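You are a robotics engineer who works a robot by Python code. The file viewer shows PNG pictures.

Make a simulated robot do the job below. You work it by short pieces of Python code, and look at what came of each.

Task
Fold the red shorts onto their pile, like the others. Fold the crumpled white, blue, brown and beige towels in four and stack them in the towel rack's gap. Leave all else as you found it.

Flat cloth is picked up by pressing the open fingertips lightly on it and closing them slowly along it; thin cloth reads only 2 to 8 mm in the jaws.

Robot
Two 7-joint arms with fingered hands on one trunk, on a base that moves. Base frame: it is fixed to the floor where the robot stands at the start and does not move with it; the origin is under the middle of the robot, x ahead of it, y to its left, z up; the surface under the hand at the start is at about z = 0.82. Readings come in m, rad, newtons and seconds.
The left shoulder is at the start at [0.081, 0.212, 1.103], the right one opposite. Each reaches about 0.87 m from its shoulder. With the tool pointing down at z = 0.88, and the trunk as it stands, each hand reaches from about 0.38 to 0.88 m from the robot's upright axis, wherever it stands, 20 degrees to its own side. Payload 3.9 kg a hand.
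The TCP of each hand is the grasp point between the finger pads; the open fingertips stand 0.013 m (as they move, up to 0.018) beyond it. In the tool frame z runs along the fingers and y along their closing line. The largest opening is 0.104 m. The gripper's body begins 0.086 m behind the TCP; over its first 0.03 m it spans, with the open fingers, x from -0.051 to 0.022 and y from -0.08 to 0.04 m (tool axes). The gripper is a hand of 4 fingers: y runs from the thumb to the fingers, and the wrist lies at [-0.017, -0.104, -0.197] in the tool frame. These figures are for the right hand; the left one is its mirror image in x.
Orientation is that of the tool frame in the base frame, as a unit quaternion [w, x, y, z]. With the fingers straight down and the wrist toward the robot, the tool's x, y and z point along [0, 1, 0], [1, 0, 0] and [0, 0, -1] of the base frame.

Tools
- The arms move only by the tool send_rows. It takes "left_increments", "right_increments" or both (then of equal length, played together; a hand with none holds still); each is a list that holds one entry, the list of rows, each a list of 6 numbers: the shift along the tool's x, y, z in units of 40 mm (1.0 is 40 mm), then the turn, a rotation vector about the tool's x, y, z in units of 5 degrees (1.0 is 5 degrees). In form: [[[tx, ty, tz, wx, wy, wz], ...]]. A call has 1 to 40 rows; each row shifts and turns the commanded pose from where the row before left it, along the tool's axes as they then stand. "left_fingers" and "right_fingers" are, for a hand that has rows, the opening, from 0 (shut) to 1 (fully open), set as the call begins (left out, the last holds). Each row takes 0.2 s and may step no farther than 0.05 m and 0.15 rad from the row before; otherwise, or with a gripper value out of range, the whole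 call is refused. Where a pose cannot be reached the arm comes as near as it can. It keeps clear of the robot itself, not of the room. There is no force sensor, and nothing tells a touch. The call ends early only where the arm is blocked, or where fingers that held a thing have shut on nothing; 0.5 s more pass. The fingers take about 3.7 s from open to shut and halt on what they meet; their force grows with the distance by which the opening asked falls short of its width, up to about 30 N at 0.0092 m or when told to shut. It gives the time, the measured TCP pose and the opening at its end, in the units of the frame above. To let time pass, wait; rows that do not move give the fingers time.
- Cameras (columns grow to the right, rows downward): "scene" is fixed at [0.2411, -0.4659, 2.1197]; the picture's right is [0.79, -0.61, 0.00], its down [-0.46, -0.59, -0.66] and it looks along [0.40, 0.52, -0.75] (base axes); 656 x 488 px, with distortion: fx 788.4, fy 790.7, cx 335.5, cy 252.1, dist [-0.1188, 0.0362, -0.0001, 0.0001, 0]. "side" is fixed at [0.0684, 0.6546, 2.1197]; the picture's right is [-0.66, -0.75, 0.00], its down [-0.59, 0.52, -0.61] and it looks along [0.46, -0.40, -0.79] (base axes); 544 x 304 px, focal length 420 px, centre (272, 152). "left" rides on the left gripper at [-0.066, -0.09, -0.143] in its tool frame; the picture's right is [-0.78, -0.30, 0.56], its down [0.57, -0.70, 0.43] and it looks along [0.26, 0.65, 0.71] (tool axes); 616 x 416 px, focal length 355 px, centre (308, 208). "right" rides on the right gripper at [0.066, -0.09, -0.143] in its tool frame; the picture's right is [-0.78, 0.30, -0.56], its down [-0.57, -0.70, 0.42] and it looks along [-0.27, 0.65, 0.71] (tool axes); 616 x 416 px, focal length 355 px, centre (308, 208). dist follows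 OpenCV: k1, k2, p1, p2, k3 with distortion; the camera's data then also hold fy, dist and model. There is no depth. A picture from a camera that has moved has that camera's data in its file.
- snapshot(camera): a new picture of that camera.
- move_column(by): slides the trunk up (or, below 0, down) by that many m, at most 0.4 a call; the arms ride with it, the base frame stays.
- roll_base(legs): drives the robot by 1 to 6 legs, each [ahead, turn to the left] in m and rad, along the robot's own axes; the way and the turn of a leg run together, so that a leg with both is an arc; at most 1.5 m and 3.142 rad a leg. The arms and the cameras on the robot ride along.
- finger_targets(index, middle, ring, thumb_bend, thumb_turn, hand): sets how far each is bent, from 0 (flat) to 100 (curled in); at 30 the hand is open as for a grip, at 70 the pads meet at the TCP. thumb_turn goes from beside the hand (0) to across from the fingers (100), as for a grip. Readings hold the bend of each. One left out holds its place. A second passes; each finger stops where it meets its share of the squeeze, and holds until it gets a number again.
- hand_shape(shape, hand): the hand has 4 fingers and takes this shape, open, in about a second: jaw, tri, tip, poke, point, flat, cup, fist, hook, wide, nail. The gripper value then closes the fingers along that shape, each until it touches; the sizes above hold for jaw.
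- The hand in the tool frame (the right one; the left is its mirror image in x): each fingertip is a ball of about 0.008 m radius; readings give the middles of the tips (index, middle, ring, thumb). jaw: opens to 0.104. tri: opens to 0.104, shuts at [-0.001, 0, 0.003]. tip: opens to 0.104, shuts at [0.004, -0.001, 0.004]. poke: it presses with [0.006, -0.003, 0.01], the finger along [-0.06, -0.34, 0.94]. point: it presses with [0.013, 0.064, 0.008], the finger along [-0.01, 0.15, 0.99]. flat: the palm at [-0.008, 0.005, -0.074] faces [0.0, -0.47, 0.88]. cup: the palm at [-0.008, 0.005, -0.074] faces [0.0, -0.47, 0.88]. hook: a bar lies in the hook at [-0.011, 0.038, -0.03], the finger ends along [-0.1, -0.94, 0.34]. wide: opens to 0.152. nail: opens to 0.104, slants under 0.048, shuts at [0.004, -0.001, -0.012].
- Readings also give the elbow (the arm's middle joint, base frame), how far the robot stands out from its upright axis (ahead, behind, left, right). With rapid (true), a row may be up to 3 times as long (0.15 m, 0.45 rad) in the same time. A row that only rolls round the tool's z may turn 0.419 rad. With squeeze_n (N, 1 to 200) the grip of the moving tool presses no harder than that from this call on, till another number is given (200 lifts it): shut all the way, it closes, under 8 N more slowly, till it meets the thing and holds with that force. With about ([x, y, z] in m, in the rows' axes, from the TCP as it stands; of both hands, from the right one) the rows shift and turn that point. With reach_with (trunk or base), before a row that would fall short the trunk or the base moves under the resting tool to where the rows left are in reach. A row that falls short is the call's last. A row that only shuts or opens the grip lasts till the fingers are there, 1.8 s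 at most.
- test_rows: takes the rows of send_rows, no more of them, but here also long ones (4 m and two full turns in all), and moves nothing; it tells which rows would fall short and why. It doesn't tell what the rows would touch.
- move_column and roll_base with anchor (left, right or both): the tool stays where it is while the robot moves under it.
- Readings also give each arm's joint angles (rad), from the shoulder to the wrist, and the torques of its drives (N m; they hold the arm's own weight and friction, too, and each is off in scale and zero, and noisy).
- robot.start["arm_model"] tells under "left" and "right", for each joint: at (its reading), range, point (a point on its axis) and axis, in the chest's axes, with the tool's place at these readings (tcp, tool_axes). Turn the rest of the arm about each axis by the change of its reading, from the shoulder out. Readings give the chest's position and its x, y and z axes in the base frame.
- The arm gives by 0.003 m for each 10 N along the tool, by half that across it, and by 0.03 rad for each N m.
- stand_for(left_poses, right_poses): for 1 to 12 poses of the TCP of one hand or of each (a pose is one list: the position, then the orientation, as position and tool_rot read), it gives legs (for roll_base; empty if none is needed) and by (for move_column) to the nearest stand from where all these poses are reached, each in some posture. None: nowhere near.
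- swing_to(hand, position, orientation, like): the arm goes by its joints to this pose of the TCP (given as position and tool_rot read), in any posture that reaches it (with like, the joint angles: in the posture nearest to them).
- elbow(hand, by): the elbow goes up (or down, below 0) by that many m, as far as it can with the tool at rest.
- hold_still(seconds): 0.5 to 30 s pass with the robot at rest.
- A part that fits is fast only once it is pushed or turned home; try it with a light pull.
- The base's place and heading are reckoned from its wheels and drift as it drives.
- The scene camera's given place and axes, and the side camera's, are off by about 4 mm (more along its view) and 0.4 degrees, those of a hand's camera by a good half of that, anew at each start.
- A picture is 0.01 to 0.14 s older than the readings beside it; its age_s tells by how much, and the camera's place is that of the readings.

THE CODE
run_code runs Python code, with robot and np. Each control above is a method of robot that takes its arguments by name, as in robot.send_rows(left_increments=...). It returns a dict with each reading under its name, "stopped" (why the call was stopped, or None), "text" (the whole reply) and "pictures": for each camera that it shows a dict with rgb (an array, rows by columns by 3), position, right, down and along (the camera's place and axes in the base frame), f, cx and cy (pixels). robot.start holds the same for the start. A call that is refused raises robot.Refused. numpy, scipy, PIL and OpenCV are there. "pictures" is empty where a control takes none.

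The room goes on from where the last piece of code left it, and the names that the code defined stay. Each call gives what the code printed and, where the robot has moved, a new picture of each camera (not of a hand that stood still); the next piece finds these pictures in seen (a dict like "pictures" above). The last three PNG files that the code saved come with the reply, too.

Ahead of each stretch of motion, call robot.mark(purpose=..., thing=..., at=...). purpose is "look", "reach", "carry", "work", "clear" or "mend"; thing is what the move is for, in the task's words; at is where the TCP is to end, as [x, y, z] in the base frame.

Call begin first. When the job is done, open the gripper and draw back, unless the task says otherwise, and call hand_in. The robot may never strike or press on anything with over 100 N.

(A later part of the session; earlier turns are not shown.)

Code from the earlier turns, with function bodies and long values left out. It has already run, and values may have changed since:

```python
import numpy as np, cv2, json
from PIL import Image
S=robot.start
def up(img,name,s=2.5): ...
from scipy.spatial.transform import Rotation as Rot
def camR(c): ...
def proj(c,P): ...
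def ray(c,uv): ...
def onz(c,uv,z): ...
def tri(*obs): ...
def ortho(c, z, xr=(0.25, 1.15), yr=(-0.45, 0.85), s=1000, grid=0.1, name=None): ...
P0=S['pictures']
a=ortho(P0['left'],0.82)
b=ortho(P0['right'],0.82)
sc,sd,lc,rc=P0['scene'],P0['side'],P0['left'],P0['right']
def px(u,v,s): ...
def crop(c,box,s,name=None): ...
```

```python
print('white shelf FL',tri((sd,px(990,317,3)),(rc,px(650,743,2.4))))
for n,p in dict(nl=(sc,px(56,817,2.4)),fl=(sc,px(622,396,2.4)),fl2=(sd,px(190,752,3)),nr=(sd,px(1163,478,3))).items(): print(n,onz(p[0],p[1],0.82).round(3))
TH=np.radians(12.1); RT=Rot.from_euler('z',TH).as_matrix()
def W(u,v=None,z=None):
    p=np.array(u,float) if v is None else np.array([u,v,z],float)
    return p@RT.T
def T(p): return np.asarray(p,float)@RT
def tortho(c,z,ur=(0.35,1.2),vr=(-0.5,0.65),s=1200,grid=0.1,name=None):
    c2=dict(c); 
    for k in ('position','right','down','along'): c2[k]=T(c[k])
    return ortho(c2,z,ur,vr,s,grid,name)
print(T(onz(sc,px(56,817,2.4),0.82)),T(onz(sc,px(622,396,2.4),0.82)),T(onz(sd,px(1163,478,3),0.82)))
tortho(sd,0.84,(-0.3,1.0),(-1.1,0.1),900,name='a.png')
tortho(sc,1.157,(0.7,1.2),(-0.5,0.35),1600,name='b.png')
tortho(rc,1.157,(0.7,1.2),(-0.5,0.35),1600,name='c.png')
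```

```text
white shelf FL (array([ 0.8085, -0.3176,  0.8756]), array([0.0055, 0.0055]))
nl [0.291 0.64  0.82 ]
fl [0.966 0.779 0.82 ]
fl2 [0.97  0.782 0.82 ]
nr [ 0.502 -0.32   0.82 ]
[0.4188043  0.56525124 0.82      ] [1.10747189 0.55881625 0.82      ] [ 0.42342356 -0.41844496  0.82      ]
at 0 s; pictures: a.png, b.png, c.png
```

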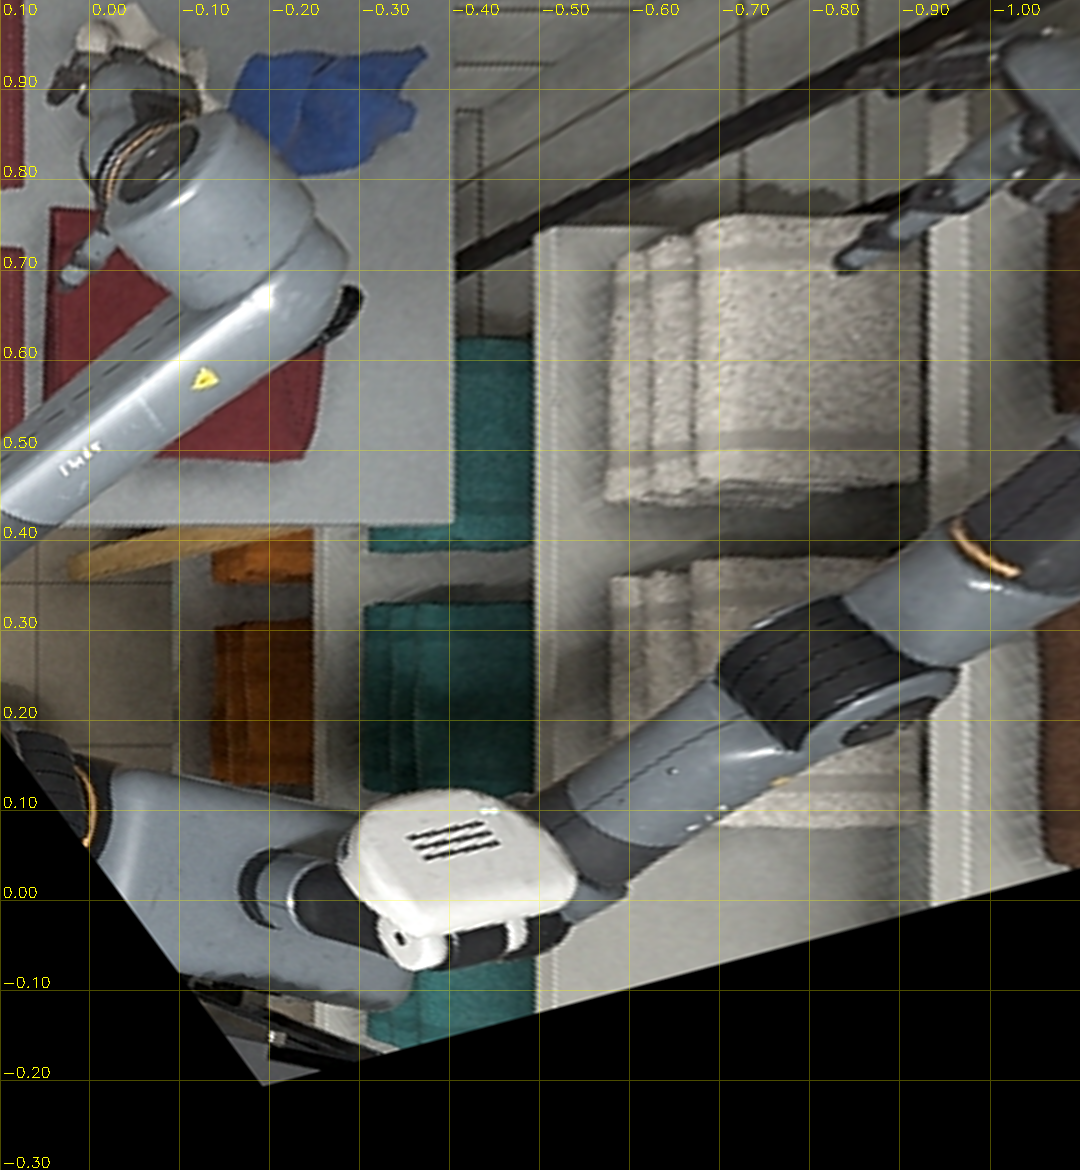

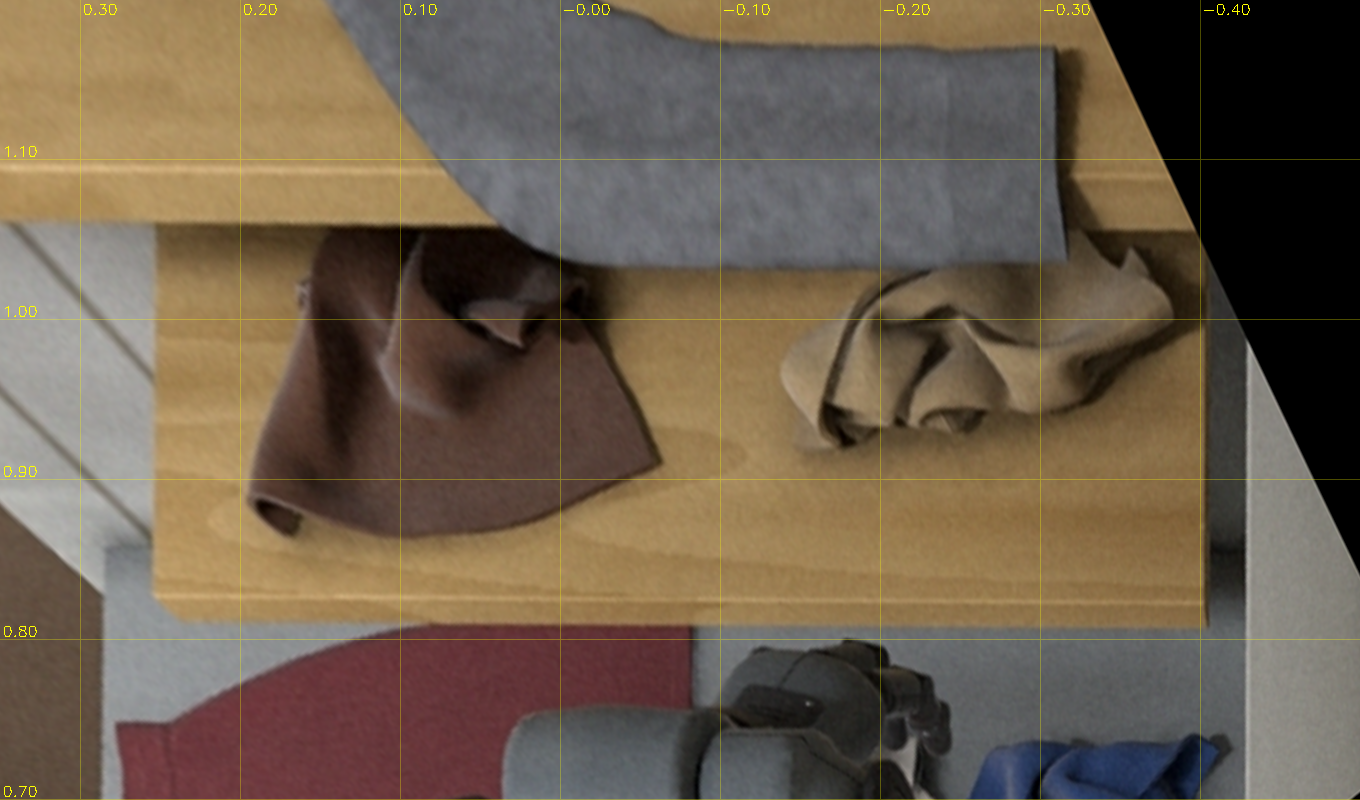

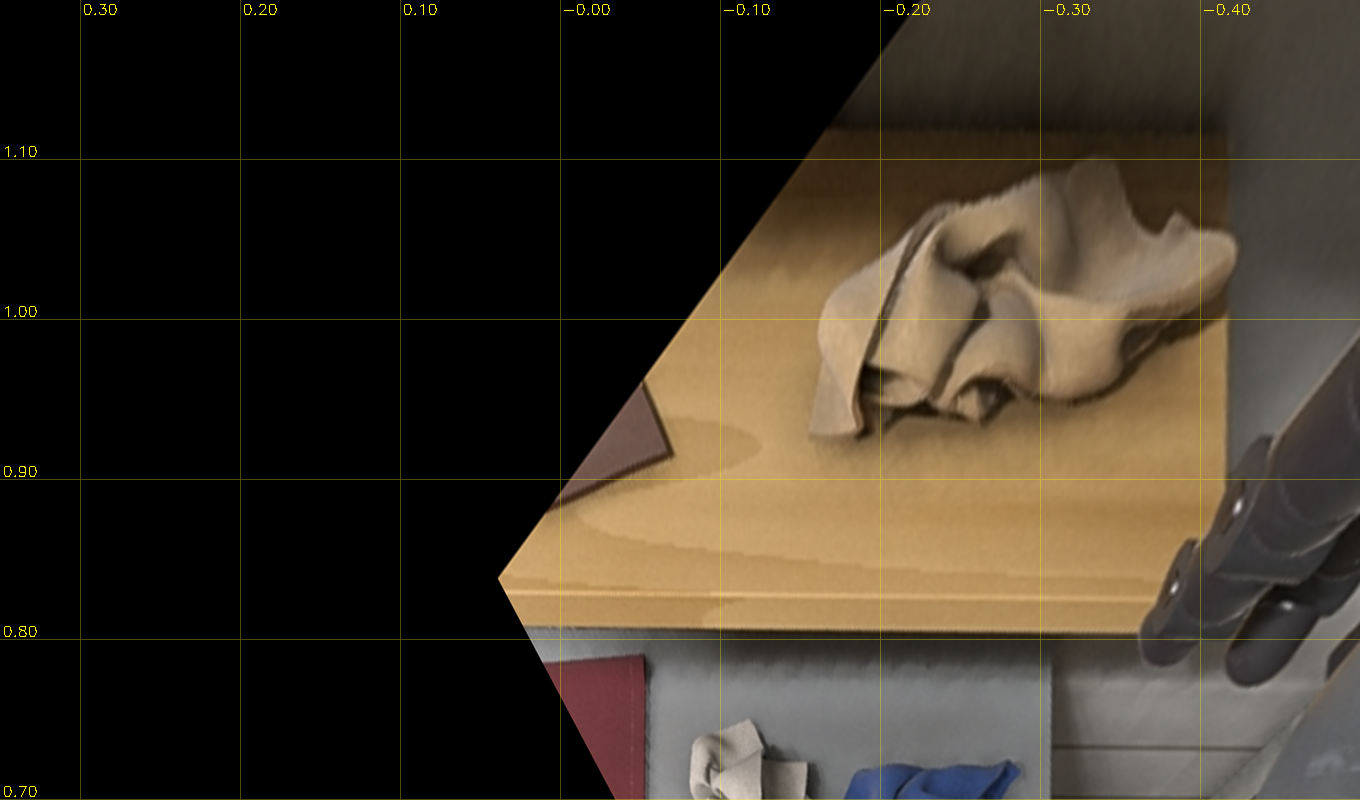

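```python
from scipy.optimize import least_squares
AM=S['arm_model']
ARM={h:dict(q0=np.array(AM[h]['at']),rng=np.array(AM[h]['range']),p=np.array(AM[h]['point']),a=np.array([np.array(a)/np.linalg.norm(a) for a in AM[h]['axis']]),tcp=np.array(AM[h]['tcp']),R=Rot.from_matrix(np.array(AM[h]['tool_axes']).T).as_matrix()) for h in ('left','right')}
def rod(a,t):
    K=np.array([[0,-a[2],a[1]],[a[2],0,-a[0]],[-a[1],a[0],0]]); return np.eye(3)+np.sin(t)*K+(1-np.cos(t))*K@K
def fk(h,q,full=False):
    A=ARM[h]; R=np.eye(3); t=np.zeros(3); pts=[]; ax=[]
    for i in range(7):
        pts.append(R@A['p'][i]+t); ax.append(R@A['a'][i])
        Ri=rod(A['a'][i],q[i]-A['q0'][i]); t=t+R@(A['p'][i]-Ri@A['p'][i]); R=R@Ri
    if full: return R@A['tcp']+t,R@A['R'],np.array(pts),np.array(ax)
    return R@A['tcp']+t,R@A['R']
def ik(h,p,R,q,qref=None,it=80,w=0.05):
    q=np.array(q,float); rng=ARM[h]['rng']
    for k in range(it):
        P,RR,pts,ax=fk(h,q,True)
        e=np.r_[p-P,0.3*Rot.from_matrix(R@RR.T).as_rotvec()]
        J=np.vstack([np.cross(ax,P-pts).T,0.3*ax.T])
        Jp=J.T@np.linalg.inv(J@J.T+2e-4*np.eye(6))
        dq=Jp@e
        if qref is not None and k<it-15: dq+=(np.eye(7)-Jp@J)@(w*(qref-q))
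        n=np.abs(dq).max()
        if n>0.3: dq*=0.3/n
        q=np.clip(q+dq,rng[:,0]+0.03,rng[:,1]-0.03)
        if np.linalg.norm(e)<2e-4 and (qref is None or k>=it-15): break
    return q,np.linalg.norm(e)
R0=np.array([[0,1,0],[1,0,0],[0,0,-1.]]).T
def ori(yaw=0,pitch=0,roll=0):
    # in table frame; pitch>0: fingers point forward (wrist low); roll about the closing line
    return Rot.from_euler('ZYX',[yaw,-pitch,roll],degrees=True).as_matrix()@R0
def tochest(st,p,R):
    # st=(u,v,heading deg,chest z) in the table frame
    Rb=Rot.from_euler('z',st[2],degrees=True).as_matrix()
    return Rb.T@(np.array(p)-np.array([st[0],st[1],st[3]])),Rb.T@R
def fromchest(st,P):
    Rb=Rot.from_euler('z',st[2],degrees=True).as_matrix()
    return P@Rb.T+np.array([st[0],st[1],st[3]])
np.set_printoptions(precision=3,suppress=True,linewidth=160)
for h in ('left','right'):
    print(h,fk(h,np.zeros(7),True))
rs=np.random.RandomState(0)
for h,y in (('left',0.2),('right',-0.2)):
    sols=[]
    for k in range(30):
        q,e=ik(h,np.array([0.55,y,-0.24]),ori(),rs.uniform(ARM[h]['rng'][:,0],ARM[h]['rng'][:,1]))
        if e<1e-3: sols.append(np.r_[q,fk(h,q,True)[2][3]])
    sols=np.array(sols); print(h); print(sols[np.argsort(sols[:,4])])
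```

```text
left (array([ 0.035,  0.268, -0.85 ]), array([[-0.   ,  0.799, -0.602],
       [ 1.   , -0.   , -0.   ],
       [-0.   , -0.602, -0.799]]), array([[ 0.07 ,  0.153,  0.   ],
       [ 0.07 ,  0.223,  0.   ],
       [ 0.07 ,  0.223, -0.087],
       [ 0.1  ,  0.223, -0.289],
       [ 0.07 ,  0.223, -0.398],
       [ 0.07 ,  0.285, -0.63 ],
       [ 0.07 ,  0.285, -0.685]]), array([[ 0.   , -0.955, -0.296],
       [ 1.   ,  0.   ,  0.   ],
       [-0.   , -0.   ,  1.   ],
       [ 0.   , -1.   , -0.   ],
       [-0.   ,  0.   ,  1.   ],
       [ 0.   , -1.   ,  0.   ],
       [-0.   ,  0.   ,  1.   ]]))
right (array([ 0.035, -0.268, -0.85 ]), array([[-0.   ,  0.799, -0.602],
       [ 1.   ,  0.   ,  0.   ],
       [ 0.   , -0.602, -0.799]]), array([[ 0.07 , -0.154,  0.   ],
       [ 0.07 , -0.223,  0.   ],
       [ 0.07 , -0.223, -0.087],
       [ 0.1  , -0.223, -0.289],
       [ 0.07 , -0.223, -0.398],
       [ 0.07 , -0.284, -0.63 ],
       [ 0.07 , -0.284, -0.685]]), array([[-0.   , -0.955,  0.295],
       [-1.   ,  0.   , -0.   ],
       [ 0.   ,  0.   , -1.   ],
       [ 0.   , -1.   , -0.   ],
       [ 0.   ,  0.   , -1.   ],
       [ 0.   , -1.   , -0.   ],
       [ 0.   ,  0.   , -1.   ]]))
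left
[[ 0.294  0.376  0.082  2.036 -2.801  1.674 -2.972  0.188  0.325 -0.247]
 [ 0.325  0.591 -0.027  2.01  -2.641  1.607 -2.799  0.193  0.376 -0.217]
 [ 0.361  0.745 -0.118  1.993 -2.531  1.541 -2.68   0.198  0.408 -0.187]
 [ 0.904  1.36  -0.895  1.968 -2.116  1.109 -2.222  0.225  0.476 -0.003]
 [ 1.836  1.385 -1.987  1.957 -1.96   0.76  -1.973  0.246  0.439  0.125]
 [ 1.938  1.351 -2.11   1.952 -1.941  0.711 -1.941  0.249  0.429  0.141]
 [-1.122  2.5    0.945  1.804 -1.774  0.643 -2.043  0.23   0.409  0.14 ]
 [-1.043  2.536  0.849  1.806 -1.737  0.598 -2.027  0.231  0.4    0.151]
 [ 0.359 -0.371  0.096  2.036 -0.371 -1.665 -0.158  0.185  0.113 -0.245]
 [ 0.359 -0.371  0.096  2.036 -0.371 -1.665 -0.158  0.185  0.113 -0.245]
 [ 0.359 -0.371  0.096  2.036 -0.371 -1.665 -0.158  0.185  0.113 -0.245]
 [ 0.356 -0.365  0.092  2.037 -0.366 -1.667 -0.152  0.185  0.115 -0.246]
 [ 0.317 -0.216 -0.     2.056 -0.25  -1.7   -0.024  0.183  0.154 -0.261]
 [ 0.292 -0.045 -0.088  2.079 -0.116 -1.72   0.124  0.182  0.201 -0.269]
 [ 0.284  0.043 -0.127  2.092 -0.048 -1.723  0.2    0.182  0.226 -0.27 ]
 [ 0.282  0.337 -0.247  2.134  0.174 -1.692  0.451  0.184  0.306 -0.256]
 [ 0.322  0.661 -0.378  2.177  0.394 -1.594  0.713  0.189  0.385 -0.212]
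 [ 0.704  1.3   -0.898  2.251  0.718 -1.211  1.204  0.211  0.478 -0.044]
 [ 1.279  1.466 -1.554  2.276  0.759 -0.979  1.429  0.225  0.473  0.051]
 [-1.122  2.46   0.811  2.142  0.864 -0.677  1.634  0.221  0.42   0.135]]
right
[[ 0.294  0.377  0.082  2.036 -2.801  1.674 -2.972  0.188 -0.325 -0.247]
 [ 0.298  0.408  0.067  2.032 -2.777  1.666 -2.946  0.188 -0.333 -0.243]
 [ 0.387  0.822 -0.169  1.986 -2.477  1.504 -2.622  0.2   -0.422 -0.171]
 [ 0.358 -0.371  0.097  2.035 -0.371 -1.664 -0.158  0.185 -0.113 -0.245]
 [ 0.358 -0.371  0.097  2.035 -0.371 -1.664 -0.158  0.185 -0.113 -0.245]
 [ 0.358 -0.371  0.097  2.035 -0.371 -1.664 -0.158  0.185 -0.113 -0.245]
 [ 0.297 -0.093 -0.064  2.072 -0.153 -1.716  0.082  0.182 -0.188 -0.267]
 [ 0.287  0.415 -0.277  2.144  0.23  -1.674  0.515  0.185 -0.326 -0.248]
 [ 0.308  0.587 -0.346  2.167  0.347 -1.622  0.655  0.188 -0.368 -0.225]
 [ 1.802  1.428 -2.145  2.267  0.736 -0.802  1.613  0.236 -0.45   0.115]
 [ 0.904  1.395 -1.129  2.264  0.748 -1.113  1.298  0.217 -0.48  -0.003]
 [-0.96   2.536  0.629  2.148  0.855 -0.586  1.735  0.224 -0.401  0.159]
 [-0.963  2.536  0.631  2.148  0.856 -0.587  1.733  0.224 -0.401  0.159]]
at 0 s; pictures: none, as the robot has not moved
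```

```python
BOX=dict(table=((0.42,-0.415,0.74),(1.115,0.565,0.82)),low=((0.822,-0.412,1.133),(1.12,0.256,1.158)),sock=((0.72,-0.42,1.46),(1.12,0.6,1.51)),top=((0.74,-0.42,1.78),(1.12,0.6,1.85)),wall=((1.115,-1,0),(1.3,0.7,2.2)),
 rack1=((-0.33,-0.9,0.845),(0.75,-0.475,0.872)),rack2=((-0.33,-0.9,1.205),(0.75,-0.475,1.24)),rack3=((-0.33,-0.9,1.56),(0.75,-0.475,1.61)),post=((0.73,-0.52,0),(0.79,-0.465,2)),post2=((-0.37,-0.52,0),(-0.3,-0.465,2)),stackW=((0.085,-0.85,0.87),(0.72,-0.54,0.98)),stackB=((-0.3,-0.85,1.24),(0.72,-0.53,1.42)))
def spheres(h,q):
    P,R,pts,ax=fk(h,q,True); s=1 if h=='right' else -1
    sh=pts[1]; el=pts[3]; wc=pts[5]; fa=pts[4]+ax[4]*((wc-pts[4])@ax[4])
    out=[]
    for t in np.linspace(0,1,6): out.append(np.r_[sh+(el-sh)*t,0.055])
    for t in np.linspace(0,1,8): out.append(np.r_[el+(fa-el)*t,0.048])
    d=(wc-fa)/np.linalg.norm(wc-fa)
    out+= [np.r_[wc,0.05],np.r_[wc+d*0.015,0.048],np.r_[pts[6],0.042]]
    for x,y,z,r in [(-0.015,-0.04,-0.12,0.04),(-0.015,0.0,-0.095,0.038),(-0.03,0.035,-0.07,0.022),(0.005,0.035,-0.07,0.022),(0.066,-0.09,-0.143,0.028),(0,-0.04,-0.06,0.02)]:
        out.append(np.r_[P+R@np.array([s*x,y,z]),r])
    return np.array(out)
def clear(h,q,st,skip=()):
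    sp=spheres(h,q); C=fromchest(st,sp[:,:3]); best=(9,None,None)
    for n,(lo,hi) in BOX.items():
        if n in skip: continue
        d=np.linalg.norm(np.maximum(np.maximum(np.array(lo)-C,C-np.array(hi)),0),axis=1)-sp[:,3]
        if d.min()<best[0]: best=(round(d.min(),3),n,int(d.argmin()))
    return best
QN=np.array([0.4,0.45,-0.2,1.5,0.2,-1.2,0.5])
def solve(h,st,p,R,q=None,qref=QN):
    pc,Rc=tochest(st,p,R); q,e=ik(h,pc,Rc,QN if q is None else q,qref); return q,e
for st in [(0.2,0.22,0,1.07),(0.2,0.25,15,1.07),(0.24,0.3,0,1.07),(0.2,0.25,15,1.15),(0.18,0.28,20,1.1),(0.22,0.25,10,1.15)]:
    print(st)
    for h,p in [('left',(0.935,0.52,0.835)),('right',(1.05,0.10,0.835)),('right',(0.95,0.10,0.88)),('right',(0.76,0.10,1.02)),('left',(0.59,0.52,0.85)),('right',(0.47,0.10,0.85))]:
        q,e=solve(h,st,p,ori()); print('  ',h,p,q.round(2),round(e,4),clear(h,q,st,('table',)),clear(h,q,st))
```

```text
(0.2, 0.22, 0, 1.07)
   left (0.935, 0.52, 0.835) [ 0.76  0.5  -0.18  1.3   0.46 -1.34  0.25] 0.0 (np.float64(0.123), 'wall', 20) (np.float64(0.038), 'table', 5)
   right (1.05, 0.1, 0.835) [ 1.51  0.29 -1.64  0.43  1.55 -0.79  0.56] 0.0228 (np.float64(0.028), 'wall', 20) (np.float64(0.028), 'wall', 20)
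   right (0.95, 0.1, 0.88) [ 0.97  0.24 -0.34  1.21  0.27 -1.44  0.5 ] 0.0001 (np.float64(0.004), 'low', 15) (np.float64(0.004), 'low', 15)
   right (0.76, 0.1, 1.02) [ 0.93  0.65 -0.43  2.1   0.72 -1.98  0.94] 0.006 (np.float64(0.026), 'low', 18) (np.float64(0.026), 'low', 18)
   left (0.59, 0.52, 0.85) [-0.15  0.16  0.11  2.48  0.23 -1.87  0.08] 0.0807 (np.float64(0.356), 'low', 13) (np.float64(0.011), 'table', 19)
   right (0.47, 0.1, 0.85) [-0.77  0.13 -1.17  2.48 -0.94 -1.57  0.28] 0.1715 (np.float64(0.428), 'rack1', 4) (np.float64(-0.023), 'table', 18)
(0.2, 0.25, 15, 1.07)
   left (0.935, 0.52, 0.835) [ 1.08  0.16 -0.37  0.9   0.42 -1.2   0.24] 0.0001 (np.float64(0.123), 'wall', 20) (np.float64(0.055), 'table', 22)
   right (1.05, 0.1, 0.835) [ 0.96  0.51 -0.21  0.89  0.37 -1.2   0.38] 0.0001 (np.float64(0.008), 'wall', 20) (np.float64(0.008), 'wall', 20)
   right (0.95, 0.1, 0.88) [ 0.67  0.54 -0.1   1.55  0.33 -1.56  0.48] 0.0 (np.float64(0.004), 'low', 15) (np.float64(0.004), 'low', 15)
   right (0.76, 0.1, 1.02) [ 0.55  1.04 -0.03  2.33  0.93 -1.98  0.98] 0.001 (np.float64(0.026), 'low', 18) (np.float64(0.026), 'low', 18)
   left (0.59, 0.52, 0.85) [ 0.11  0.44 -0.33  2.48  0.31 -1.78  0.41] 0.0129 (np.float64(0.373), 'low', 20) (np.float64(0.062), 'table', 22)
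   right (0.47, 0.1, 0.85) [-1.12  0.73 -0.31  2.48 -0.48 -1.17  0.85] 0.29 (np.float64(0.285), 'rack1', 5) (np.float64(-0.042), 'table', 16)
(0.24, 0.3, 0, 1.07)
   left (0.935, 0.52, 0.835) [ 0.66  0.4  -0.25  1.55  0.33 -1.46  0.41] 0.0 (np.float64(0.123), 'wall', 20) (np.float64(0.018), 'table', 5)
   right (1.05, 0.1, 0.835) [ 1.12  0.3  -0.32  0.75  0.4  -1.14  0.32] 0.0002 (np.float64(0.008), 'wall', 20) (np.float64(0.008), 'wall', 20)
   right (0.95, 0.1, 0.88) [ 0.79  0.38 -0.25  1.49  0.34 -1.53  0.42] 0.0 (np.float64(0.005), 'low', 15) (np.float64(0.005), 'low', 15)
   right (0.76, 0.1, 1.02) [ 0.73  0.85 -0.21  2.29  0.88 -1.98  0.88] 0.0013 (np.float64(0.026), 'low', 18) (np.float64(0.026), 'low', 18)
   left (0.59, 0.52, 0.85) [-0.32 -0.25 -0.37  2.48 -0.39 -1.85 -0.14] 0.1241 (np.float64(0.322), 'low', 13) (np.float64(-0.019), 'table', 20)
   right (0.47, 0.1, 0.85) [-1.12  0.64 -0.27  2.48 -0.25 -1.1   0.46] 0.308 (np.float64(0.383), 'rack1', 5) (np.float64(-0.028), 'table', 17)
(0.2, 0.25, 15, 1.15)
   left (0.935, 0.52, 0.835) [ 1.03  0.12 -0.41  0.76  0.4  -1.01  0.23] 0.0002 (np.float64(0.123), 'wall', 20) (np.float64(0.055), 'table', 22)
   right (1.05, 0.1, 0.835) [ 0.92  0.46 -0.25  0.75  0.36 -1.01  0.39] 0.0002 (np.float64(0.008), 'wall', 20) (np.float64(0.008), 'wall', 20)
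   right (0.95, 0.1, 0.88) [ 0.55  0.5  -0.14  1.5   0.28 -1.39  0.49] 0.0 (np.float64(0.004), 'low', 15) (np.float64(0.004), 'low', 15)
   right (0.76, 0.1, 1.02) [ 0.36  0.68 -0.04  2.35  0.48 -1.98  0.74] 0.0056 (np.float64(0.025), 'low', 18) (np.float64(0.025), 'low', 18)
   left (0.59, 0.52, 0.85) [-0.06  0.53 -0.43  2.42  0.22 -1.48  0.44] 0.0 (np.float64(0.367), 'low', 20) (np.float64(0.07), 'table', 22)
   right (0.47, 0.1, 0.85) [-1.12  1.04 -0.39  2.48 -0.62 -1.1   1.29] 0.1994 (np.float64(0.235), 'rack2', 5) (np.float64(-0.023), 'table', 18)
(0.18, 0.28, 20, 1.1)
   left (0.935, 0.52, 0.835) [ 1.48  0.05 -1.32  0.35  1.34 -0.79  0.32] 0.0025 (np.float64(0.125), 'wall', 20) (np.float64(0.055), 'table', 22)
   right (1.05, 0.1, 0.835) [ 0.89  0.62 -0.15  0.82  0.43 -1.11  0.31] 0.0001 (np.float64(0.008), 'wall', 20) (np.float64(0.008), 'wall', 20)
   right (0.95, 0.1, 0.88) [ 0.54  0.63  0.01  1.53  0.37 -1.48  0.43] 0.0 (np.float64(0.005), 'low', 15) (np.float64(0.005), 'low', 15)
   right (0.76, 0.1, 1.02) [ 0.31  0.93  0.21  2.33  0.77 -1.98  0.78] 0.002 (np.float64(0.026), 'low', 18) (np.float64(0.026), 'low', 18)
   left (0.59, 0.52, 0.85) [ 0.22  0.41 -0.55  2.36  0.24 -1.67  0.49] 0.0 (np.float64(0.367), 'low', 20) (np.float64(0.07), 'table', 22)
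   right (0.47, 0.1, 0.85) [-1.12  0.52 -0.25  2.48 -0.36 -1.03  0.74] 0.2103 (np.float64(0.352), 'rack1', 5) (np.float64(-0.04), 'table', 17)
(0.22, 0.25, 10, 1.15)
   left (0.935, 0.52, 0.835) [ 0.81  0.25 -0.36  1.11  0.36 -1.15  0.28] 0.0001 (np.float64(0.123), 'wall', 20) (np.float64(0.055), 'table', 22)
   right (1.05, 0.1, 0.835) [ 0.94  0.37 -0.3   0.77  0.33 -1.03  0.41] 0.0001 (np.float64(0.008), 'wall', 20) (np.float64(0.008), 'wall', 20)
   right (0.95, 0.1, 0.88) [ 0.59  0.43 -0.21  1.51  0.25 -1.41  0.5 ] 0.0 (np.float64(0.004), 'low', 15) (np.float64(0.004), 'low', 15)
   right (0.76, 0.1, 1.02) [ 0.43  0.66 -0.16  2.36  0.49 -1.98  0.79] 0.0059 (np.float64(0.025), 'low', 18) (np.float64(0.025), 'low', 18)
   left (0.59, 0.52, 0.85) [-0.26  0.48 -0.32  2.48  0.17 -1.48  0.37] 0.0237 (np.float64(0.378), 'low', 21) (np.float64(0.054), 'table', 22)
   right (0.47, 0.1, 0.85) [-1.12  1.17 -0.45  2.48 -0.66 -1.11  1.33] 0.2226 (np.float64(0.216), 'rack2', 5) (np.float64(-0.026), 'table', 18)
at 0 s; pictures: none, as the robot has not moved
```

```python
from scipy.interpolate import CubicSpline, PchipInterpolator
from scipy.spatial.transform import Slerp
last=S
DR=dict(t=np.zeros(3),a=0.0)   # true(table frame) = Rz(a) @ told(table frame) + t
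def Rz(a): return Rot.from_euler('z',a,degrees=True).as_matrix()
def told2T(p): return Rz(DR['a'])@T(p)+DR['t']
def T2told(p): return W(Rz(DR['a']).T@(np.array(p,float)-DR['t']))
def Rtold2T(R): return Rz(DR['a'])@RT.T@R
def RT2told(R): return RT@Rz(DR['a']).T@R
def q2R(q): return Rot.from_quat([q[1],q[2],q[3],q[0]]).as_matrix()
def R2q(R): q=Rot.from_matrix(R).as_quat(); return [float(q[3]),float(q[0]),float(q[1]),float(q[2])]
def pose(h,r=None):
    r=r or last; return told2T(np.array(r[h+'_position'])),Rtold2T(q2R(r[h+'_tool_rot']))
def ypr(R):
    e=Rot.from_matrix(R@R0.T).as_euler('ZYX',degrees=True); return np.array([e[0],-e[1],e[2]])
def stand(r=None):
    r=r or last; c=told2T(np.array(r['chest position'])); ax=Rtold2T(np.array(r['chest axes']).T)
    return (c[0],c[1],np.degrees(np.arctan2(ax[1,0],ax[0,0])),c[2])
def status(r=None):
    r=r or last
    print('t',r['clock'],'stopped',r.get('stopped'),'stand',np.round(stand(r),3),'out',r['stands out'])
    for h in ('left','right'):
        p,R=pose(h,r); q=np.array(r[h+'_joint angles'])
        print(' ',h,p.round(4),'ypr',ypr(R).round(1),'w',r[h+'_width'],'bend',r[h+'_bend'],'q',q.round(2),'clr',clear(h,q,stand(r),('table',)))
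def simswing(h,q1,st,q0=None):
    q0=np.array(last[h+'_joint angles']) if q0 is None else q0
    p0=fk(h,q0)[0]; p1=fk(h,q1)[0]; dev=0; cl=(9,)
    for t in np.linspace(0,1,25):
        q=q0+(q1-q0)*t; p=fk(h,q)[0]; d=p1-p0; s=np.clip((p-p0)@d/(d@d),0,1); dev=max(dev,np.linalg.norm(p-p0-s*d))
        c=clear(h,q,st); cl=min(cl,c,key=lambda x:x[0])
        ptip=fromchest(st,p)
    return round(dev,3),cl
status()
st0=stand()
for cz in (1.066,1.2):
  st=(st0[0],st0[1],st0[2],cz)
  for h,s in (('left',1),('right',-1)):
    for x,y,z in [(0.5,0.2,0.92),(0.55,0.15,0.92),(0.45,0.15,0.92),(0.55,0.05,0.95)]:
        q,e=ik(h,np.array([x,s*y,z-cz]),ori(),QN,QN); print(cz,h,(x,y,z),q.round(2),round(e,3),simswing(h,q,st))
```

```text
t 0.0 stopped None stand [  0.     -0.    -12.1     1.066] out [0.67, 0.24, 0.5, 0.3]
  left [0.555 0.241 1.336] ypr [-12.3   0.4   0.1] w 0.1037 bend [30.0, 30.0, 30.0, 30.0, 98.0] q [ 2.58  1.53 -1.7   1.45  1.89 -1.71  0.44] clr (np.float64(0.114), 'sock', 19)
  right [ 0.552 -0.255  1.373] ypr [-12.5   0.2   0.1] w 0.1037 bend [30.0, 30.0, 30.0, 30.0, 98.0] q [ 2.3   0.7  -1.01  0.38 -1.86  1.84 -2.96] clr (np.float64(0.112), 'sock', 20)
1.066 left (0.5, 0.2, 0.92) [ 0.41  0.49 -0.21  2.37  0.39 -1.98  0.61] 0.003 (np.float64(0.124), (np.float64(0.055), 'table', 5))
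1.066 left (0.55, 0.15, 0.92) [ 0.56  0.33 -0.3   2.15  0.24 -1.95  0.59] 0.0 (np.float64(0.115), (np.float64(0.042), 'table', 5))
1.066 left (0.45, 0.15, 0.92) [ 0.44  0.66 -0.41  2.48  0.48 -1.98  0.94] 0.023 (np.float64(0.103), (np.float64(0.067), 'table', 5))
1.066 left (0.55, 0.05, 0.95) [ 0.77  0.23 -0.49  2.03  0.22 -1.98  0.78] 0.021 (np.float64(0.092), (np.float64(0.04), 'table', 5))
1.066 right (0.5, 0.2, 0.92) [ 0.41  0.49 -0.21  2.37  0.39 -1.98  0.61] 0.003 (np.float64(0.271), (np.float64(0.036), 'rack1', 5))
1.066 right (0.55, 0.15, 0.92) [ 0.56  0.33 -0.3   2.15  0.24 -1.95  0.59] 0.0 (np.float64(0.294), (np.float64(0.042), 'sock', 20))
1.066 right (0.45, 0.15, 0.92) [ 0.44  0.66 -0.41  2.48  0.48 -1.98  0.94] 0.023 (np.float64(0.263), (np.float64(0.003), 'rack1', 5))
1.066 right (0.55, 0.05, 0.95) [ 0.77  0.22 -0.49  2.03  0.21 -1.98  0.78] 0.021 (np.float64(0.324), (np.float64(0.039), 'sock', 20))
1.2 left (0.5, 0.2, 0.92) [ 0.08  0.44 -0.33  2.28  0.15 -1.59  0.54] 0.0 (np.float64(0.15), (np.float64(0.034), 'sock', 19))
1.2 left (0.55, 0.15, 0.92) [ 0.27  0.34 -0.42  2.07  0.09 -1.6   0.59] 0.0 (np.float64(0.135), (np.float64(0.027), 'sock', 19))
1.2 left (0.45, 0.15, 0.92) [ 0.01  0.4  -0.52  2.4  -0.02 -1.66  0.64] 0.0 (np.float64(0.153), (np.float64(0.038), 'sock', 19))
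1.2 left (0.55, 0.05, 0.95) [ 0.43  0.16 -0.58  1.97 -0.04 -1.72  0.71] 0.0 (np.float64(0.129), (np.float64(0.023), 'sock', 19))
1.2 right (0.5, 0.2, 0.92) [ 0.08  0.44 -0.33  2.28  0.15 -1.59  0.54] 0.0 (np.float64(0.284), (np.float64(-0.009), 'sock', 20))
1.2 right (0.55, 0.15, 0.92) [ 0.27  0.34 -0.42  2.07  0.1  -1.6   0.59] 0.0 (np.float64(0.292), (np.float64(-0.014), 'sock', 20))
1.2 right (0.45, 0.15, 0.92) [ 0.01  0.4  -0.51  2.4  -0.02 -1.66  0.64] 0.0 (np.float64(0.307), (np.float64(-0.006), 'sock', 20))
1.2 right (0.55, 0.05, 0.95) [ 0.43  0.16 -0.58  1.97 -0.03 -1.72  0.71] 0.0 (np.float64(0.319), (np.float64(-0.017), 'sock', 20))
at 0 s; pictures: none, as the robot has not moved
```

```python
QB=np.array([0.4,0.7,-0.3,1.6,-2.4,1.2,-2.5])
for p in [(0.5,-0.1,-0.4),(0.45,0.05,-0.4),(0.65,-0.25,-0.35),(0.8,-0.28,-0.32)]:
    print(p)
    for yaw in (-90,-60,-30,0,30,60,90,120):
        qa,ea=ik('right',np.array(p),ori(yaw),QN,QN); qb,eb=ik('right',np.array(p),ori(yaw),QB,QB)
        print('  ',yaw,qa.round(2),round(ea,3),'|',qb.round(2),round(eb,3))
```

```text
(0.5, -0.1, -0.4)
   -90 [ 0.29 -0.3  -0.38  1.35 -0.76 -1.98  1.91] 0.004 | [ 0.87  0.46 -1.    1.41 -2.57  1.98 -0.7 ] 0.035
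   -60 [ 0.18 -0.04 -0.62  1.61 -0.59 -1.83  1.58] 0.0 | [ 0.72  0.55 -0.93  1.69 -2.83  1.93 -1.18] 0.0
   -30 [ 0.07  0.12 -0.66  1.82 -0.47 -1.56  1.17] 0.0 | [ 0.66  0.73 -0.95  1.88 -2.83  1.63 -1.57] 0.002
   0 [ 0.03  0.28 -0.63  1.97 -0.17 -1.32  0.72] 0.0 | [ 0.33  0.72 -0.63  1.96 -2.83  1.29 -2.28] 0.002
   30 [ 0.09  0.48 -0.59  2.02  0.31 -1.16  0.24] 0.0 | [ 0.31  0.8  -0.58  1.85 -2.42  0.98 -2.94] 0.0
   60 [ 0.19  0.55 -0.5   1.96  0.81 -1.2  -0.37] 0.0 | [ 0.76  1.05 -1.14  1.63 -1.61  0.63 -2.97] 0.204
   90 [ 0.31  0.44 -0.4   1.78  1.08 -1.49 -0.96] 0.0 | [ 0.62  0.69 -0.71  1.26 -1.59  1.19 -2.97] 0.439
   120 [ 0.47  0.35 -0.39  1.56  1.18 -1.79 -1.42] 0.0 | [ 0.87  0.42 -0.72  0.73 -1.62  1.51 -2.97] 0.621
(0.45, 0.05, -0.4)
   -90 [ 0.38 -0.37 -0.64  1.1  -0.59 -1.98  2.27] 0.059 | [ 1.08  0.07 -1.2   1.09 -2.38  1.98 -0.45] 0.029
   -60 [ 0.25 -0.28 -0.86  1.35 -0.62 -1.95  1.85] 0.0 | [ 0.93  0.17 -1.15  1.42 -2.73  1.98 -0.92] 0.018
   -30 [ 0.17 -0.1  -0.95  1.6  -0.58 -1.71  1.42] 0.0 | [ 0.88  0.33 -1.19  1.68 -2.83  1.82 -1.32] 0.0
   0 [ 0.12  0.07 -0.95  1.8  -0.4  -1.45  0.98] 0.0 | [ 0.81  0.51 -1.17  1.85 -2.83  1.49 -1.76] 0.002
   30 [ 0.16  0.23 -0.9   1.93 -0.03 -1.26  0.5 ] 0.0 | [ 0.44  0.49 -0.81  1.88 -2.78  1.2  -2.63] 0.0
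   60 [ 0.28  0.36 -0.85  1.95  0.47 -1.17 -0.02] 0.0 | [ 0.94  0.75 -1.29  1.71 -2.11  0.71 -2.97] 0.003
   90 [ 0.38  0.32 -0.74  1.83  0.89 -1.33 -0.63] 0.0 | [ 0.86  0.62 -1.15  1.44 -1.6   0.87 -2.97] 0.308
   120 [ 0.5   0.18 -0.65  1.61  1.08 -1.62 -1.16] 0.0 | [ 0.87  0.29 -0.92  0.98 -1.61  1.32 -2.97] 0.513
(0.65, -0.25, -0.35)
   -90 [ 0.75  0.11 -0.27  1.   -0.29 -1.87  1.83] 0.0 | [ 0.94  0.53 -0.64  1.01 -2.83  1.87 -1.26] 0.0
   -60 [ 0.55  0.18 -0.3   1.32 -0.3  -1.66  1.36] 0.0 | [ 0.78  0.67 -0.61  1.33 -2.83  1.66 -1.65] 0.0
   -30 [ 0.42  0.28 -0.29  1.52 -0.11 -1.43  0.9 ] 0.0 | [ 0.56  0.69 -0.39  1.49 -2.82  1.38 -2.21] 0.0
   0 [ 0.38  0.42 -0.27  1.61  0.28 -1.25  0.4 ] 0.0 | [ 0.51  0.78 -0.36  1.44 -2.46  1.08 -2.8 ] 0.0
   30 [ 0.43  0.51 -0.22  1.55  0.74 -1.22 -0.21] 0.0 | [ 0.75  1.02 -0.84  1.22 -1.64  0.76 -2.97] 0.165
   60 [ 0.58  0.47 -0.1   1.31  1.01 -1.43 -0.86] 0.0 | [ 0.83  0.68 -0.45  0.67 -1.64  1.2  -2.97] 0.441
   90 [ 0.84  0.42 -0.07  0.9   1.09 -1.69 -1.45] 0.0 | [ 1.35  0.49 -0.05  0.06 -1.93  1.52 -2.97] 0.641
   120 [ 1.12  0.51 -0.65  0.53  1.55 -1.75 -1.95] 0.015 | [ 1.51  0.4  -0.11  0.06 -1.93  1.7  -2.97] 0.738
(0.8, -0.28, -0.32)
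   -90 [ 1.38  0.16 -1.94  0.13  1.56 -1.38  1.91] 0.057 | [ 1.41  0.28 -0.26  0.06 -2.83  1.45 -1.53] 0.166
   -60 [ 1.42  0.34 -2.01  0.44  1.51 -1.08  1.63] 0.017 | [ 1.37  0.31 -0.46  0.06 -2.83  1.12 -1.96] 0.059
   -30 [ 1.06  0.29 -0.41  0.55  0.16 -1.05  0.88] 0.0 | [ 1.14  0.45 -0.34  0.43 -2.83  0.99 -2.51] 0.0
   0 [ 1.01  0.37 -0.3   0.65  0.48 -0.95  0.17] 0.0 | [ 1.14  0.54 -0.59  0.32 -2.12  0.79 -2.97] 0.096
   30 [ 1.19  0.55 -0.9   0.49  1.53 -0.88 -0.55] 0.015 | [ 1.23  0.54  1.16  0.08 -2.83  1.22 -2.97] 0.487
   60 [ 1.28  0.46 -0.69  0.23  1.59 -1.19 -1.25] 0.062 | [ 1.16  0.49  1.12  0.36 -2.83  1.49 -2.97] 0.593
   90 [ 1.22  0.54 -0.69  0.44  1.59 -1.47 -1.58] 0.105 | [ 1.67  0.75  0.48  0.06 -2.14  1.55 -2.97] 0.759
   120 [ 1.22  0.59 -0.79  0.58  1.6  -1.72 -1.92] 0.14 | [ 1.8   0.58  0.19  0.06 -1.98  1.69 -2.97] 0.817
at 0 s; pictures: none, as the robot has not moved
```

```python
res=[]
for hd in (-12.1,48):
  st=(0,0,hd,1.066)
  for x in (0.45,0.52,0.6):
   for y in (-0.3,-0.2,-0.1):
    for z in (0.95,1.05):
     for pt in (10,30,50):
      for yw in (-30,0,30):
        q,e=ik('right',np.array([x,y,z-1.066]),ori(yw,pt),QN,QN,it=50)
        if e<2e-3:
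            d,c=simswing('right',q,st); res.append((d,hd,x,y,z,pt,yw,c,q.round(2)))
res.sort(key=lambda r:r[0])
for r in res[:16]: print(r)
print(onz(sc,(20,262),0),T(onz(sc,(20,262),0)))
```

```text
(np.float64(0.212), -12.1, 0.6, -0.3, 0.95, 30, 30, (np.float64(-0.01), 'rack2', 15), array([ 0.26,  0.58,  0.28,  2.09,  1.04, -1.26, -0.23]))
(np.float64(0.212), 48, 0.6, -0.3, 0.95, 30, 30, (np.float64(-0.023), 'table', 5), array([ 0.26,  0.58,  0.28,  2.09,  1.04, -1.26, -0.23]))
(np.float64(0.216), -12.1, 0.6, -0.2, 0.95, 50, 30, (np.float64(-0.008), 'rack1', 5), array([ 0.05,  0.69, -0.05,  2.25,  0.82, -0.57,  0.01]))
(np.float64(0.216), 48, 0.6, -0.2, 0.95, 50, 30, (np.float64(-0.018), 'table', 5), array([ 0.05,  0.69, -0.05,  2.25,  0.82, -0.57,  0.01]))
(np.float64(0.22), -12.1, 0.6, -0.3, 0.95, 50, 30, (np.float64(-0.021), 'stackW', 15), array([ 0.09,  0.45,  0.35,  2.13,  1.23, -0.93, -0.49]))
(np.float64(0.22), 48, 0.6, -0.3, 0.95, 50, 30, (np.float64(-0.026), 'table', 5), array([ 0.09,  0.45,  0.35,  2.13,  1.23, -0.93, -0.49]))
(np.float64(0.222), -12.1, 0.52, -0.3, 0.95, 10, 30, (np.float64(-0.019), 'rack2', 15), array([ 0.29,  0.63,  0.3 ,  2.25,  1.03, -1.72, -0.05]))
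(np.float64(0.222), 48, 0.52, -0.3, 0.95, 10, 30, (np.float64(-0.017), 'table', 5), array([ 0.29,  0.63,  0.3 ,  2.25,  1.03, -1.72, -0.05]))
(np.float64(0.225), -12.1, 0.52, -0.3, 0.95, 30, 30, (np.float64(-0.001), 'rack2', 15), array([ 0.06,  0.5 ,  0.42,  2.36,  1.09, -1.36, -0.21]))
(np.float64(0.225), -12.1, 0.6, -0.3, 1.05, 50, 30, (np.float64(-0.031), 'rack2', 15), array([ 0.3 ,  0.51,  0.41,  2.16,  1.15, -1.1 , -0.27]))
(np.float64(0.225), 48, 0.52, -0.3, 0.95, 30, 30, (np.float64(-0.025), 'table', 5), array([ 0.06,  0.5 ,  0.42,  2.36,  1.09, -1.36, -0.21]))
(np.float64(0.225), 48, 0.6, -0.3, 1.05, 50, 30, (np.float64(-0.025), 'table', 5), array([ 0.3 ,  0.51,  0.41,  2.16,  1.15, -1.1 , -0.27]))
(np.float64(0.226), -12.1, 0.6, -0.3, 1.05, 30, 30, (np.float64(-0.048), 'rack2', 15), array([ 0.5 ,  0.64,  0.33,  2.06,  1.07, -1.47, -0.11]))
(np.float64(0.226), 48, 0.6, -0.3, 1.05, 30, 30, (np.float64(0.011), 'table', 5), array([ 0.5 ,  0.64,  0.33,  2.06,  1.07, -1.47, -0.11]))
(np.float64(0.232), -12.1, 0.45, -0.3, 0.95, 10, 30, (np.float64(-0.017), 'rack2', 15), array([ 0.15,  0.56,  0.44,  2.47,  1.1 , -1.82, -0.03]))
(np.float64(0.232), -12.1, 0.6, -0.3, 0.95, 10, 30, (np.float64(-0.029), 'rack2', 15), array([ 0.49,  0.66,  0.16,  1.96,  0.97, -1.61, -0.11]))
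[0.451 1.67  0.   ] [0.791 1.539 0.   ]
at 0 s; pictures: none, as the robot has not moved
```

```python
def interp(wps,ns,ease=True):
    # wps: list of (p,R), first = start; ns: rows per segment -> list of (p,R), smooth through the waypoints
    ts=np.r_[0,np.cumsum(ns)].astype(float); N=int(ts[-1]); t=np.arange(1,N+1,dtype=float)
    P=np.array([w[0] for w in wps],float)
    E=np.array([ypr(w[1]) for w in wps]); E[:,0]=np.degrees(np.unwrap(np.radians(E[:,0])))
    X=np.hstack([P,E])
    from scipy.interpolate import CubicHermiteSpline
    D=PchipInterpolator(ts,X).derivative()(ts) if len(ts)>2 else np.zeros_like(X)
    D[0]=(X[1]-X[0])/(ts[1]-ts[0])*(0.5 if ease else 1); D[-1]=(X[-1]-X[-2])/(ts[-1]-ts[-2])*(0.3 if ease else 1)
    Y=CubicHermiteSpline(ts,X,D)(t)
    return [(y[:3],ori(*y[3:])) for y in Y]
def simpath(h,path,st,q=None,skip=('table',),verbose=False):
    q=np.array(last[h+'_joint angles']) if q is None else q
    worst=(9,); em=0
    for i,(p,R) in enumerate(path):
        pc,Rc=tochest(st,p,R); q,e=ik(h,pc,Rc,q,None,it=30); c=clear(h,q,st,skip); em=max(em,e)
        if c[0]<worst[0]: worst=c+(i,)
        if verbose: print(i,p.round(3),q.round(2),round(e,4),c)
    return q,round(em,4),worst
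st=(0,0,-12.1,1.226)
qR=np.array(last['right_joint angles']); qL=np.array(last['left_joint angles'])
pR,RR=pose('right'); pL,RL=pose('left')
for cz in np.linspace(1.066,1.226,9):
    qR,e=ik('right',*tochest((0,0,-12.1,cz),pR,RR),qR); qL,e2=ik('left',*tochest((0,0,-12.1,cz),pL,RL),qL)
print(qR,qL)
for (x,y,z,pt) in [(0.6,-0.12,1.1,35),(0.6,-0.12,1.05,45),(0.62,-0.1,1.1,55)]:
    p1=T(np.array([x,y,z])); path=interp([(pR,RR),(p1,ori(-12.1,pt))],[12])
    q,e,w=simpath('right',path,st,qR); print(x,y,z,pt,q,e,w)
    for (x2,y2,z2,p2) in [(0.55,-0.15,1.0,20),(0.55,-0.15,1.0,35),(0.52,-0.15,1.0,10)]:
        q2,e2=ik('right',np.array([x2,y2,z2-1.226]),ori(0,p2),QN,QN)
        print('    ',x2,y2,z2,p2,q2,simswing('right',q2,st,q),simswing('right',q2,(0,0,46,1.226),q))
for st in [(0.23,0.24,12,1.226),(0.22,0.25,15,1.2),(0.25,0.25,12,1.226)]:
    print(st)
    for h,p in [('left',(0.945,0.50,0.835)),('right',(1.05,0.11,0.835))]:
        q,e=solve(h,st,p,ori(4)); print('  ',h,p,q.round(2),round(e,4),clear(h,q,st,('table',)))
```

```text
[ 1.843  1.059 -0.946  1.262 -1.736  1.704 -2.542] [ 2.458  1.896 -1.811  2.025  1.771 -1.45   0.597]
0.6 -0.12 1.1 35 [ 1.27   1.289 -1.13   2.205 -2.725  1.199 -1.662] 0.0 (np.float64(-0.028), 'rack2', 5, 11)
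     0.55 -0.15 1.0 20 [ 0.128  0.373 -0.464  2.248 -0.163 -1.346  0.635] (np.float64(0.367), (np.float64(-0.055), 'rack2', 5)) (np.float64(0.367), (np.float64(0.112), 'table', 5))
     0.55 -0.15 1.0 35 [-0.067  0.336 -0.494  2.235 -0.468 -0.967  0.718] (np.float64(0.348), (np.float64(-0.055), 'rack2', 5)) (np.float64(0.348), (np.float64(0.113), 'table', 5))
     0.52 -0.15 1.0 10 [ 0.181  0.379 -0.448  2.304 -0.025 -1.589  0.618] (np.float64(0.385), (np.float64(-0.055), 'rack2', 5)) (np.float64(0.385), (np.float64(0.111), 'table', 5))
0.6 -0.12 1.05 45 [ 2.099  0.887 -2.25   2.198 -2.832  1.33  -0.748] 0.0714 (np.float64(-0.026), 'rack2', 5, 8)
     0.55 -0.15 1.0 20 [ 0.128  0.373 -0.464  2.248 -0.163 -1.346  0.635] (np.float64(0.533), (np.float64(0.036), 'rack2', 5)) (np.float64(0.533), (np.float64(0.111), 'table', 5))
     0.55 -0.15 1.0 35 [-0.067  0.336 -0.494  2.235 -0.468 -0.967  0.718] (np.float64(0.528), (np.float64(0.034), 'rack2', 5)) (np.float64(0.528), (np.float64(0.112), 'table', 5))
     0.52 -0.15 1.0 10 [ 0.181  0.379 -0.448  2.304 -0.025 -1.589  0.618] (np.float64(0.525), (np.float64(0.037), 'rack2', 5)) (np.float64(0.525), (np.float64(0.111), 'table', 5))
0.62 -0.1 1.1 55 [ 2.332  0.552 -2.439  2.115 -2.832  1.414 -0.44 ] 0.0631 (np.float64(-0.013), 'stackB', 5, 7)
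     0.55 -0.15 1.0 20 [ 0.128  0.373 -0.464  2.248 -0.163 -1.346  0.635] (np.float64(0.589), (np.float64(0.082), 'table', 19)) (np.float64(0.589), (np.float64(0.111), 'table', 5))
     0.55 -0.15 1.0 35 [-0.067  0.336 -0.494  2.235 -0.468 -0.967  0.718] (np.float64(0.589), (np.float64(0.074), 'table', 19)) (np.float64(0.589), (np.float64(0.111), 'table', 19))
     0.52 -0.15 1.0 10 [ 0.181  0.379 -0.448  2.304 -0.025 -1.589  0.618] (np.float64(0.58), (np.float64(0.088), 'table', 19)) (np.float64(0.58), (np.float64(0.111), 'table', 5))
(0.23, 0.24, 12, 1.226)
   left (0.945, 0.5, 0.835) [ 0.83  0.14 -0.43  0.85  0.26 -0.94  0.38] 0.0001 (np.float64(0.113), 'wall', 20)
   right (1.05, 0.11, 0.835) [ 0.86  0.35 -0.32  0.69  0.34 -0.86  0.38] 0.0002 (np.float64(0.006), 'wall', 19)
(0.22, 0.25, 15, 1.2)
   left (0.945, 0.5, 0.835) [ 0.96  0.07 -0.46  0.73  0.29 -0.93  0.38] 0.0002 (np.float64(0.113), 'wall', 20)
   right (1.05, 0.11, 0.835) [ 0.81  0.43 -0.26  0.81  0.36 -0.95  0.35] 0.0001 (np.float64(0.006), 'wall', 19)
(0.25, 0.25, 12, 1.226)
   left (0.945, 0.5, 0.835) [ 0.74  0.16 -0.44  1.02  0.22 -1.    0.42] 0.0001 (np.float64(0.113), 'wall', 20)
   right (1.05, 0.11, 0.835) [ 0.74  0.37 -0.29  0.9   0.31 -0.94  0.4 ] 0.0001 (np.float64(0.006), 'wall', 19)
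at 0 s; pictures: none, as the robot has not moved
```

```python
def do(r):
    global last
    last=r; return r
def swing(h,p,R,like=None):
    kw=dict(hand=h,position=[float(a) for a in T2told(p)],orientation=R2q(RT2told(R)))
    if like is not None: kw['like']=[float(a) for a in like]
    return do(robot.swing_to(**kw))
def mark(purpose,thing,p): robot.mark(purpose=purpose,thing=thing,at=[round(float(a),3) for a in T2told(p)])
st=stand()
pl=fromchest(st,np.array([0.52,0.24,0.93-st[3]])); Rl=ori(st[2],10)
q,e=solve('left',st,pl,Rl); print(q,e,simswing('left',q,st))
mark('reach','red shorts',(0.945,0.50,0.835))
swing('left',pl,Rl,q); status()
if not last['stopped']:
    do(robot.roll_base(legs=[[0,float(np.radians(87))]])); status()
```

```text
[ 0.298  0.494 -0.094  2.396  0.323 -1.782  0.482] 4.57113015792943e-05 (np.float64(0.155), (np.float64(0.059), 'table', 5))
t 4.5 stopped None stand [  0.      0.    -12.1     1.065] out [0.67, 0.24, 0.56, 0.3]
  left [0.559 0.126 0.929] ypr [-12.3  10.   -0.1] w 0.1037 bend [30.0, 30.0, 30.0, 30.0, 98.0] q [ 0.27  1.16 -0.2   2.45  0.7  -1.44  0.94] clr (np.float64(0.245), 'low', 19)
  right [ 0.552 -0.255  1.373] ypr [-12.5   0.2   0.1] w 0.1037 bend [30.0, 30.0, 30.0, 30.0, 98.0] q [ 2.3   0.69 -1.01  0.37 -1.86  1.83 -2.97] clr (np.float64(0.112), 'sock', 20)
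t 8.9 stopped None stand [-0.     0.    72.851  1.065] out [0.67, 0.24, 0.56, 0.3]
  left [-0.076  0.568  0.93 ] ypr [72.6 10.  -0.1] w 0.1037 bend [30.0, 30.0, 30.0, 30.0, 98.0] q [ 0.27  1.16 -0.2   2.45  0.7  -1.44  0.94] clr (np.float64(0.558), 'post2', 0)
  right [0.302 0.527 1.374] ypr [72.5  0.2  0.1] w 0.1037 bend [30.0, 30.0, 30.0, 30.0, 98.0] q [ 2.3   0.69 -1.01  0.37 -1.86  1.83 -2.97] clr (np.float64(0.331), 'sock', 13)
at 9 s; pictures: scene, right, left, side
```

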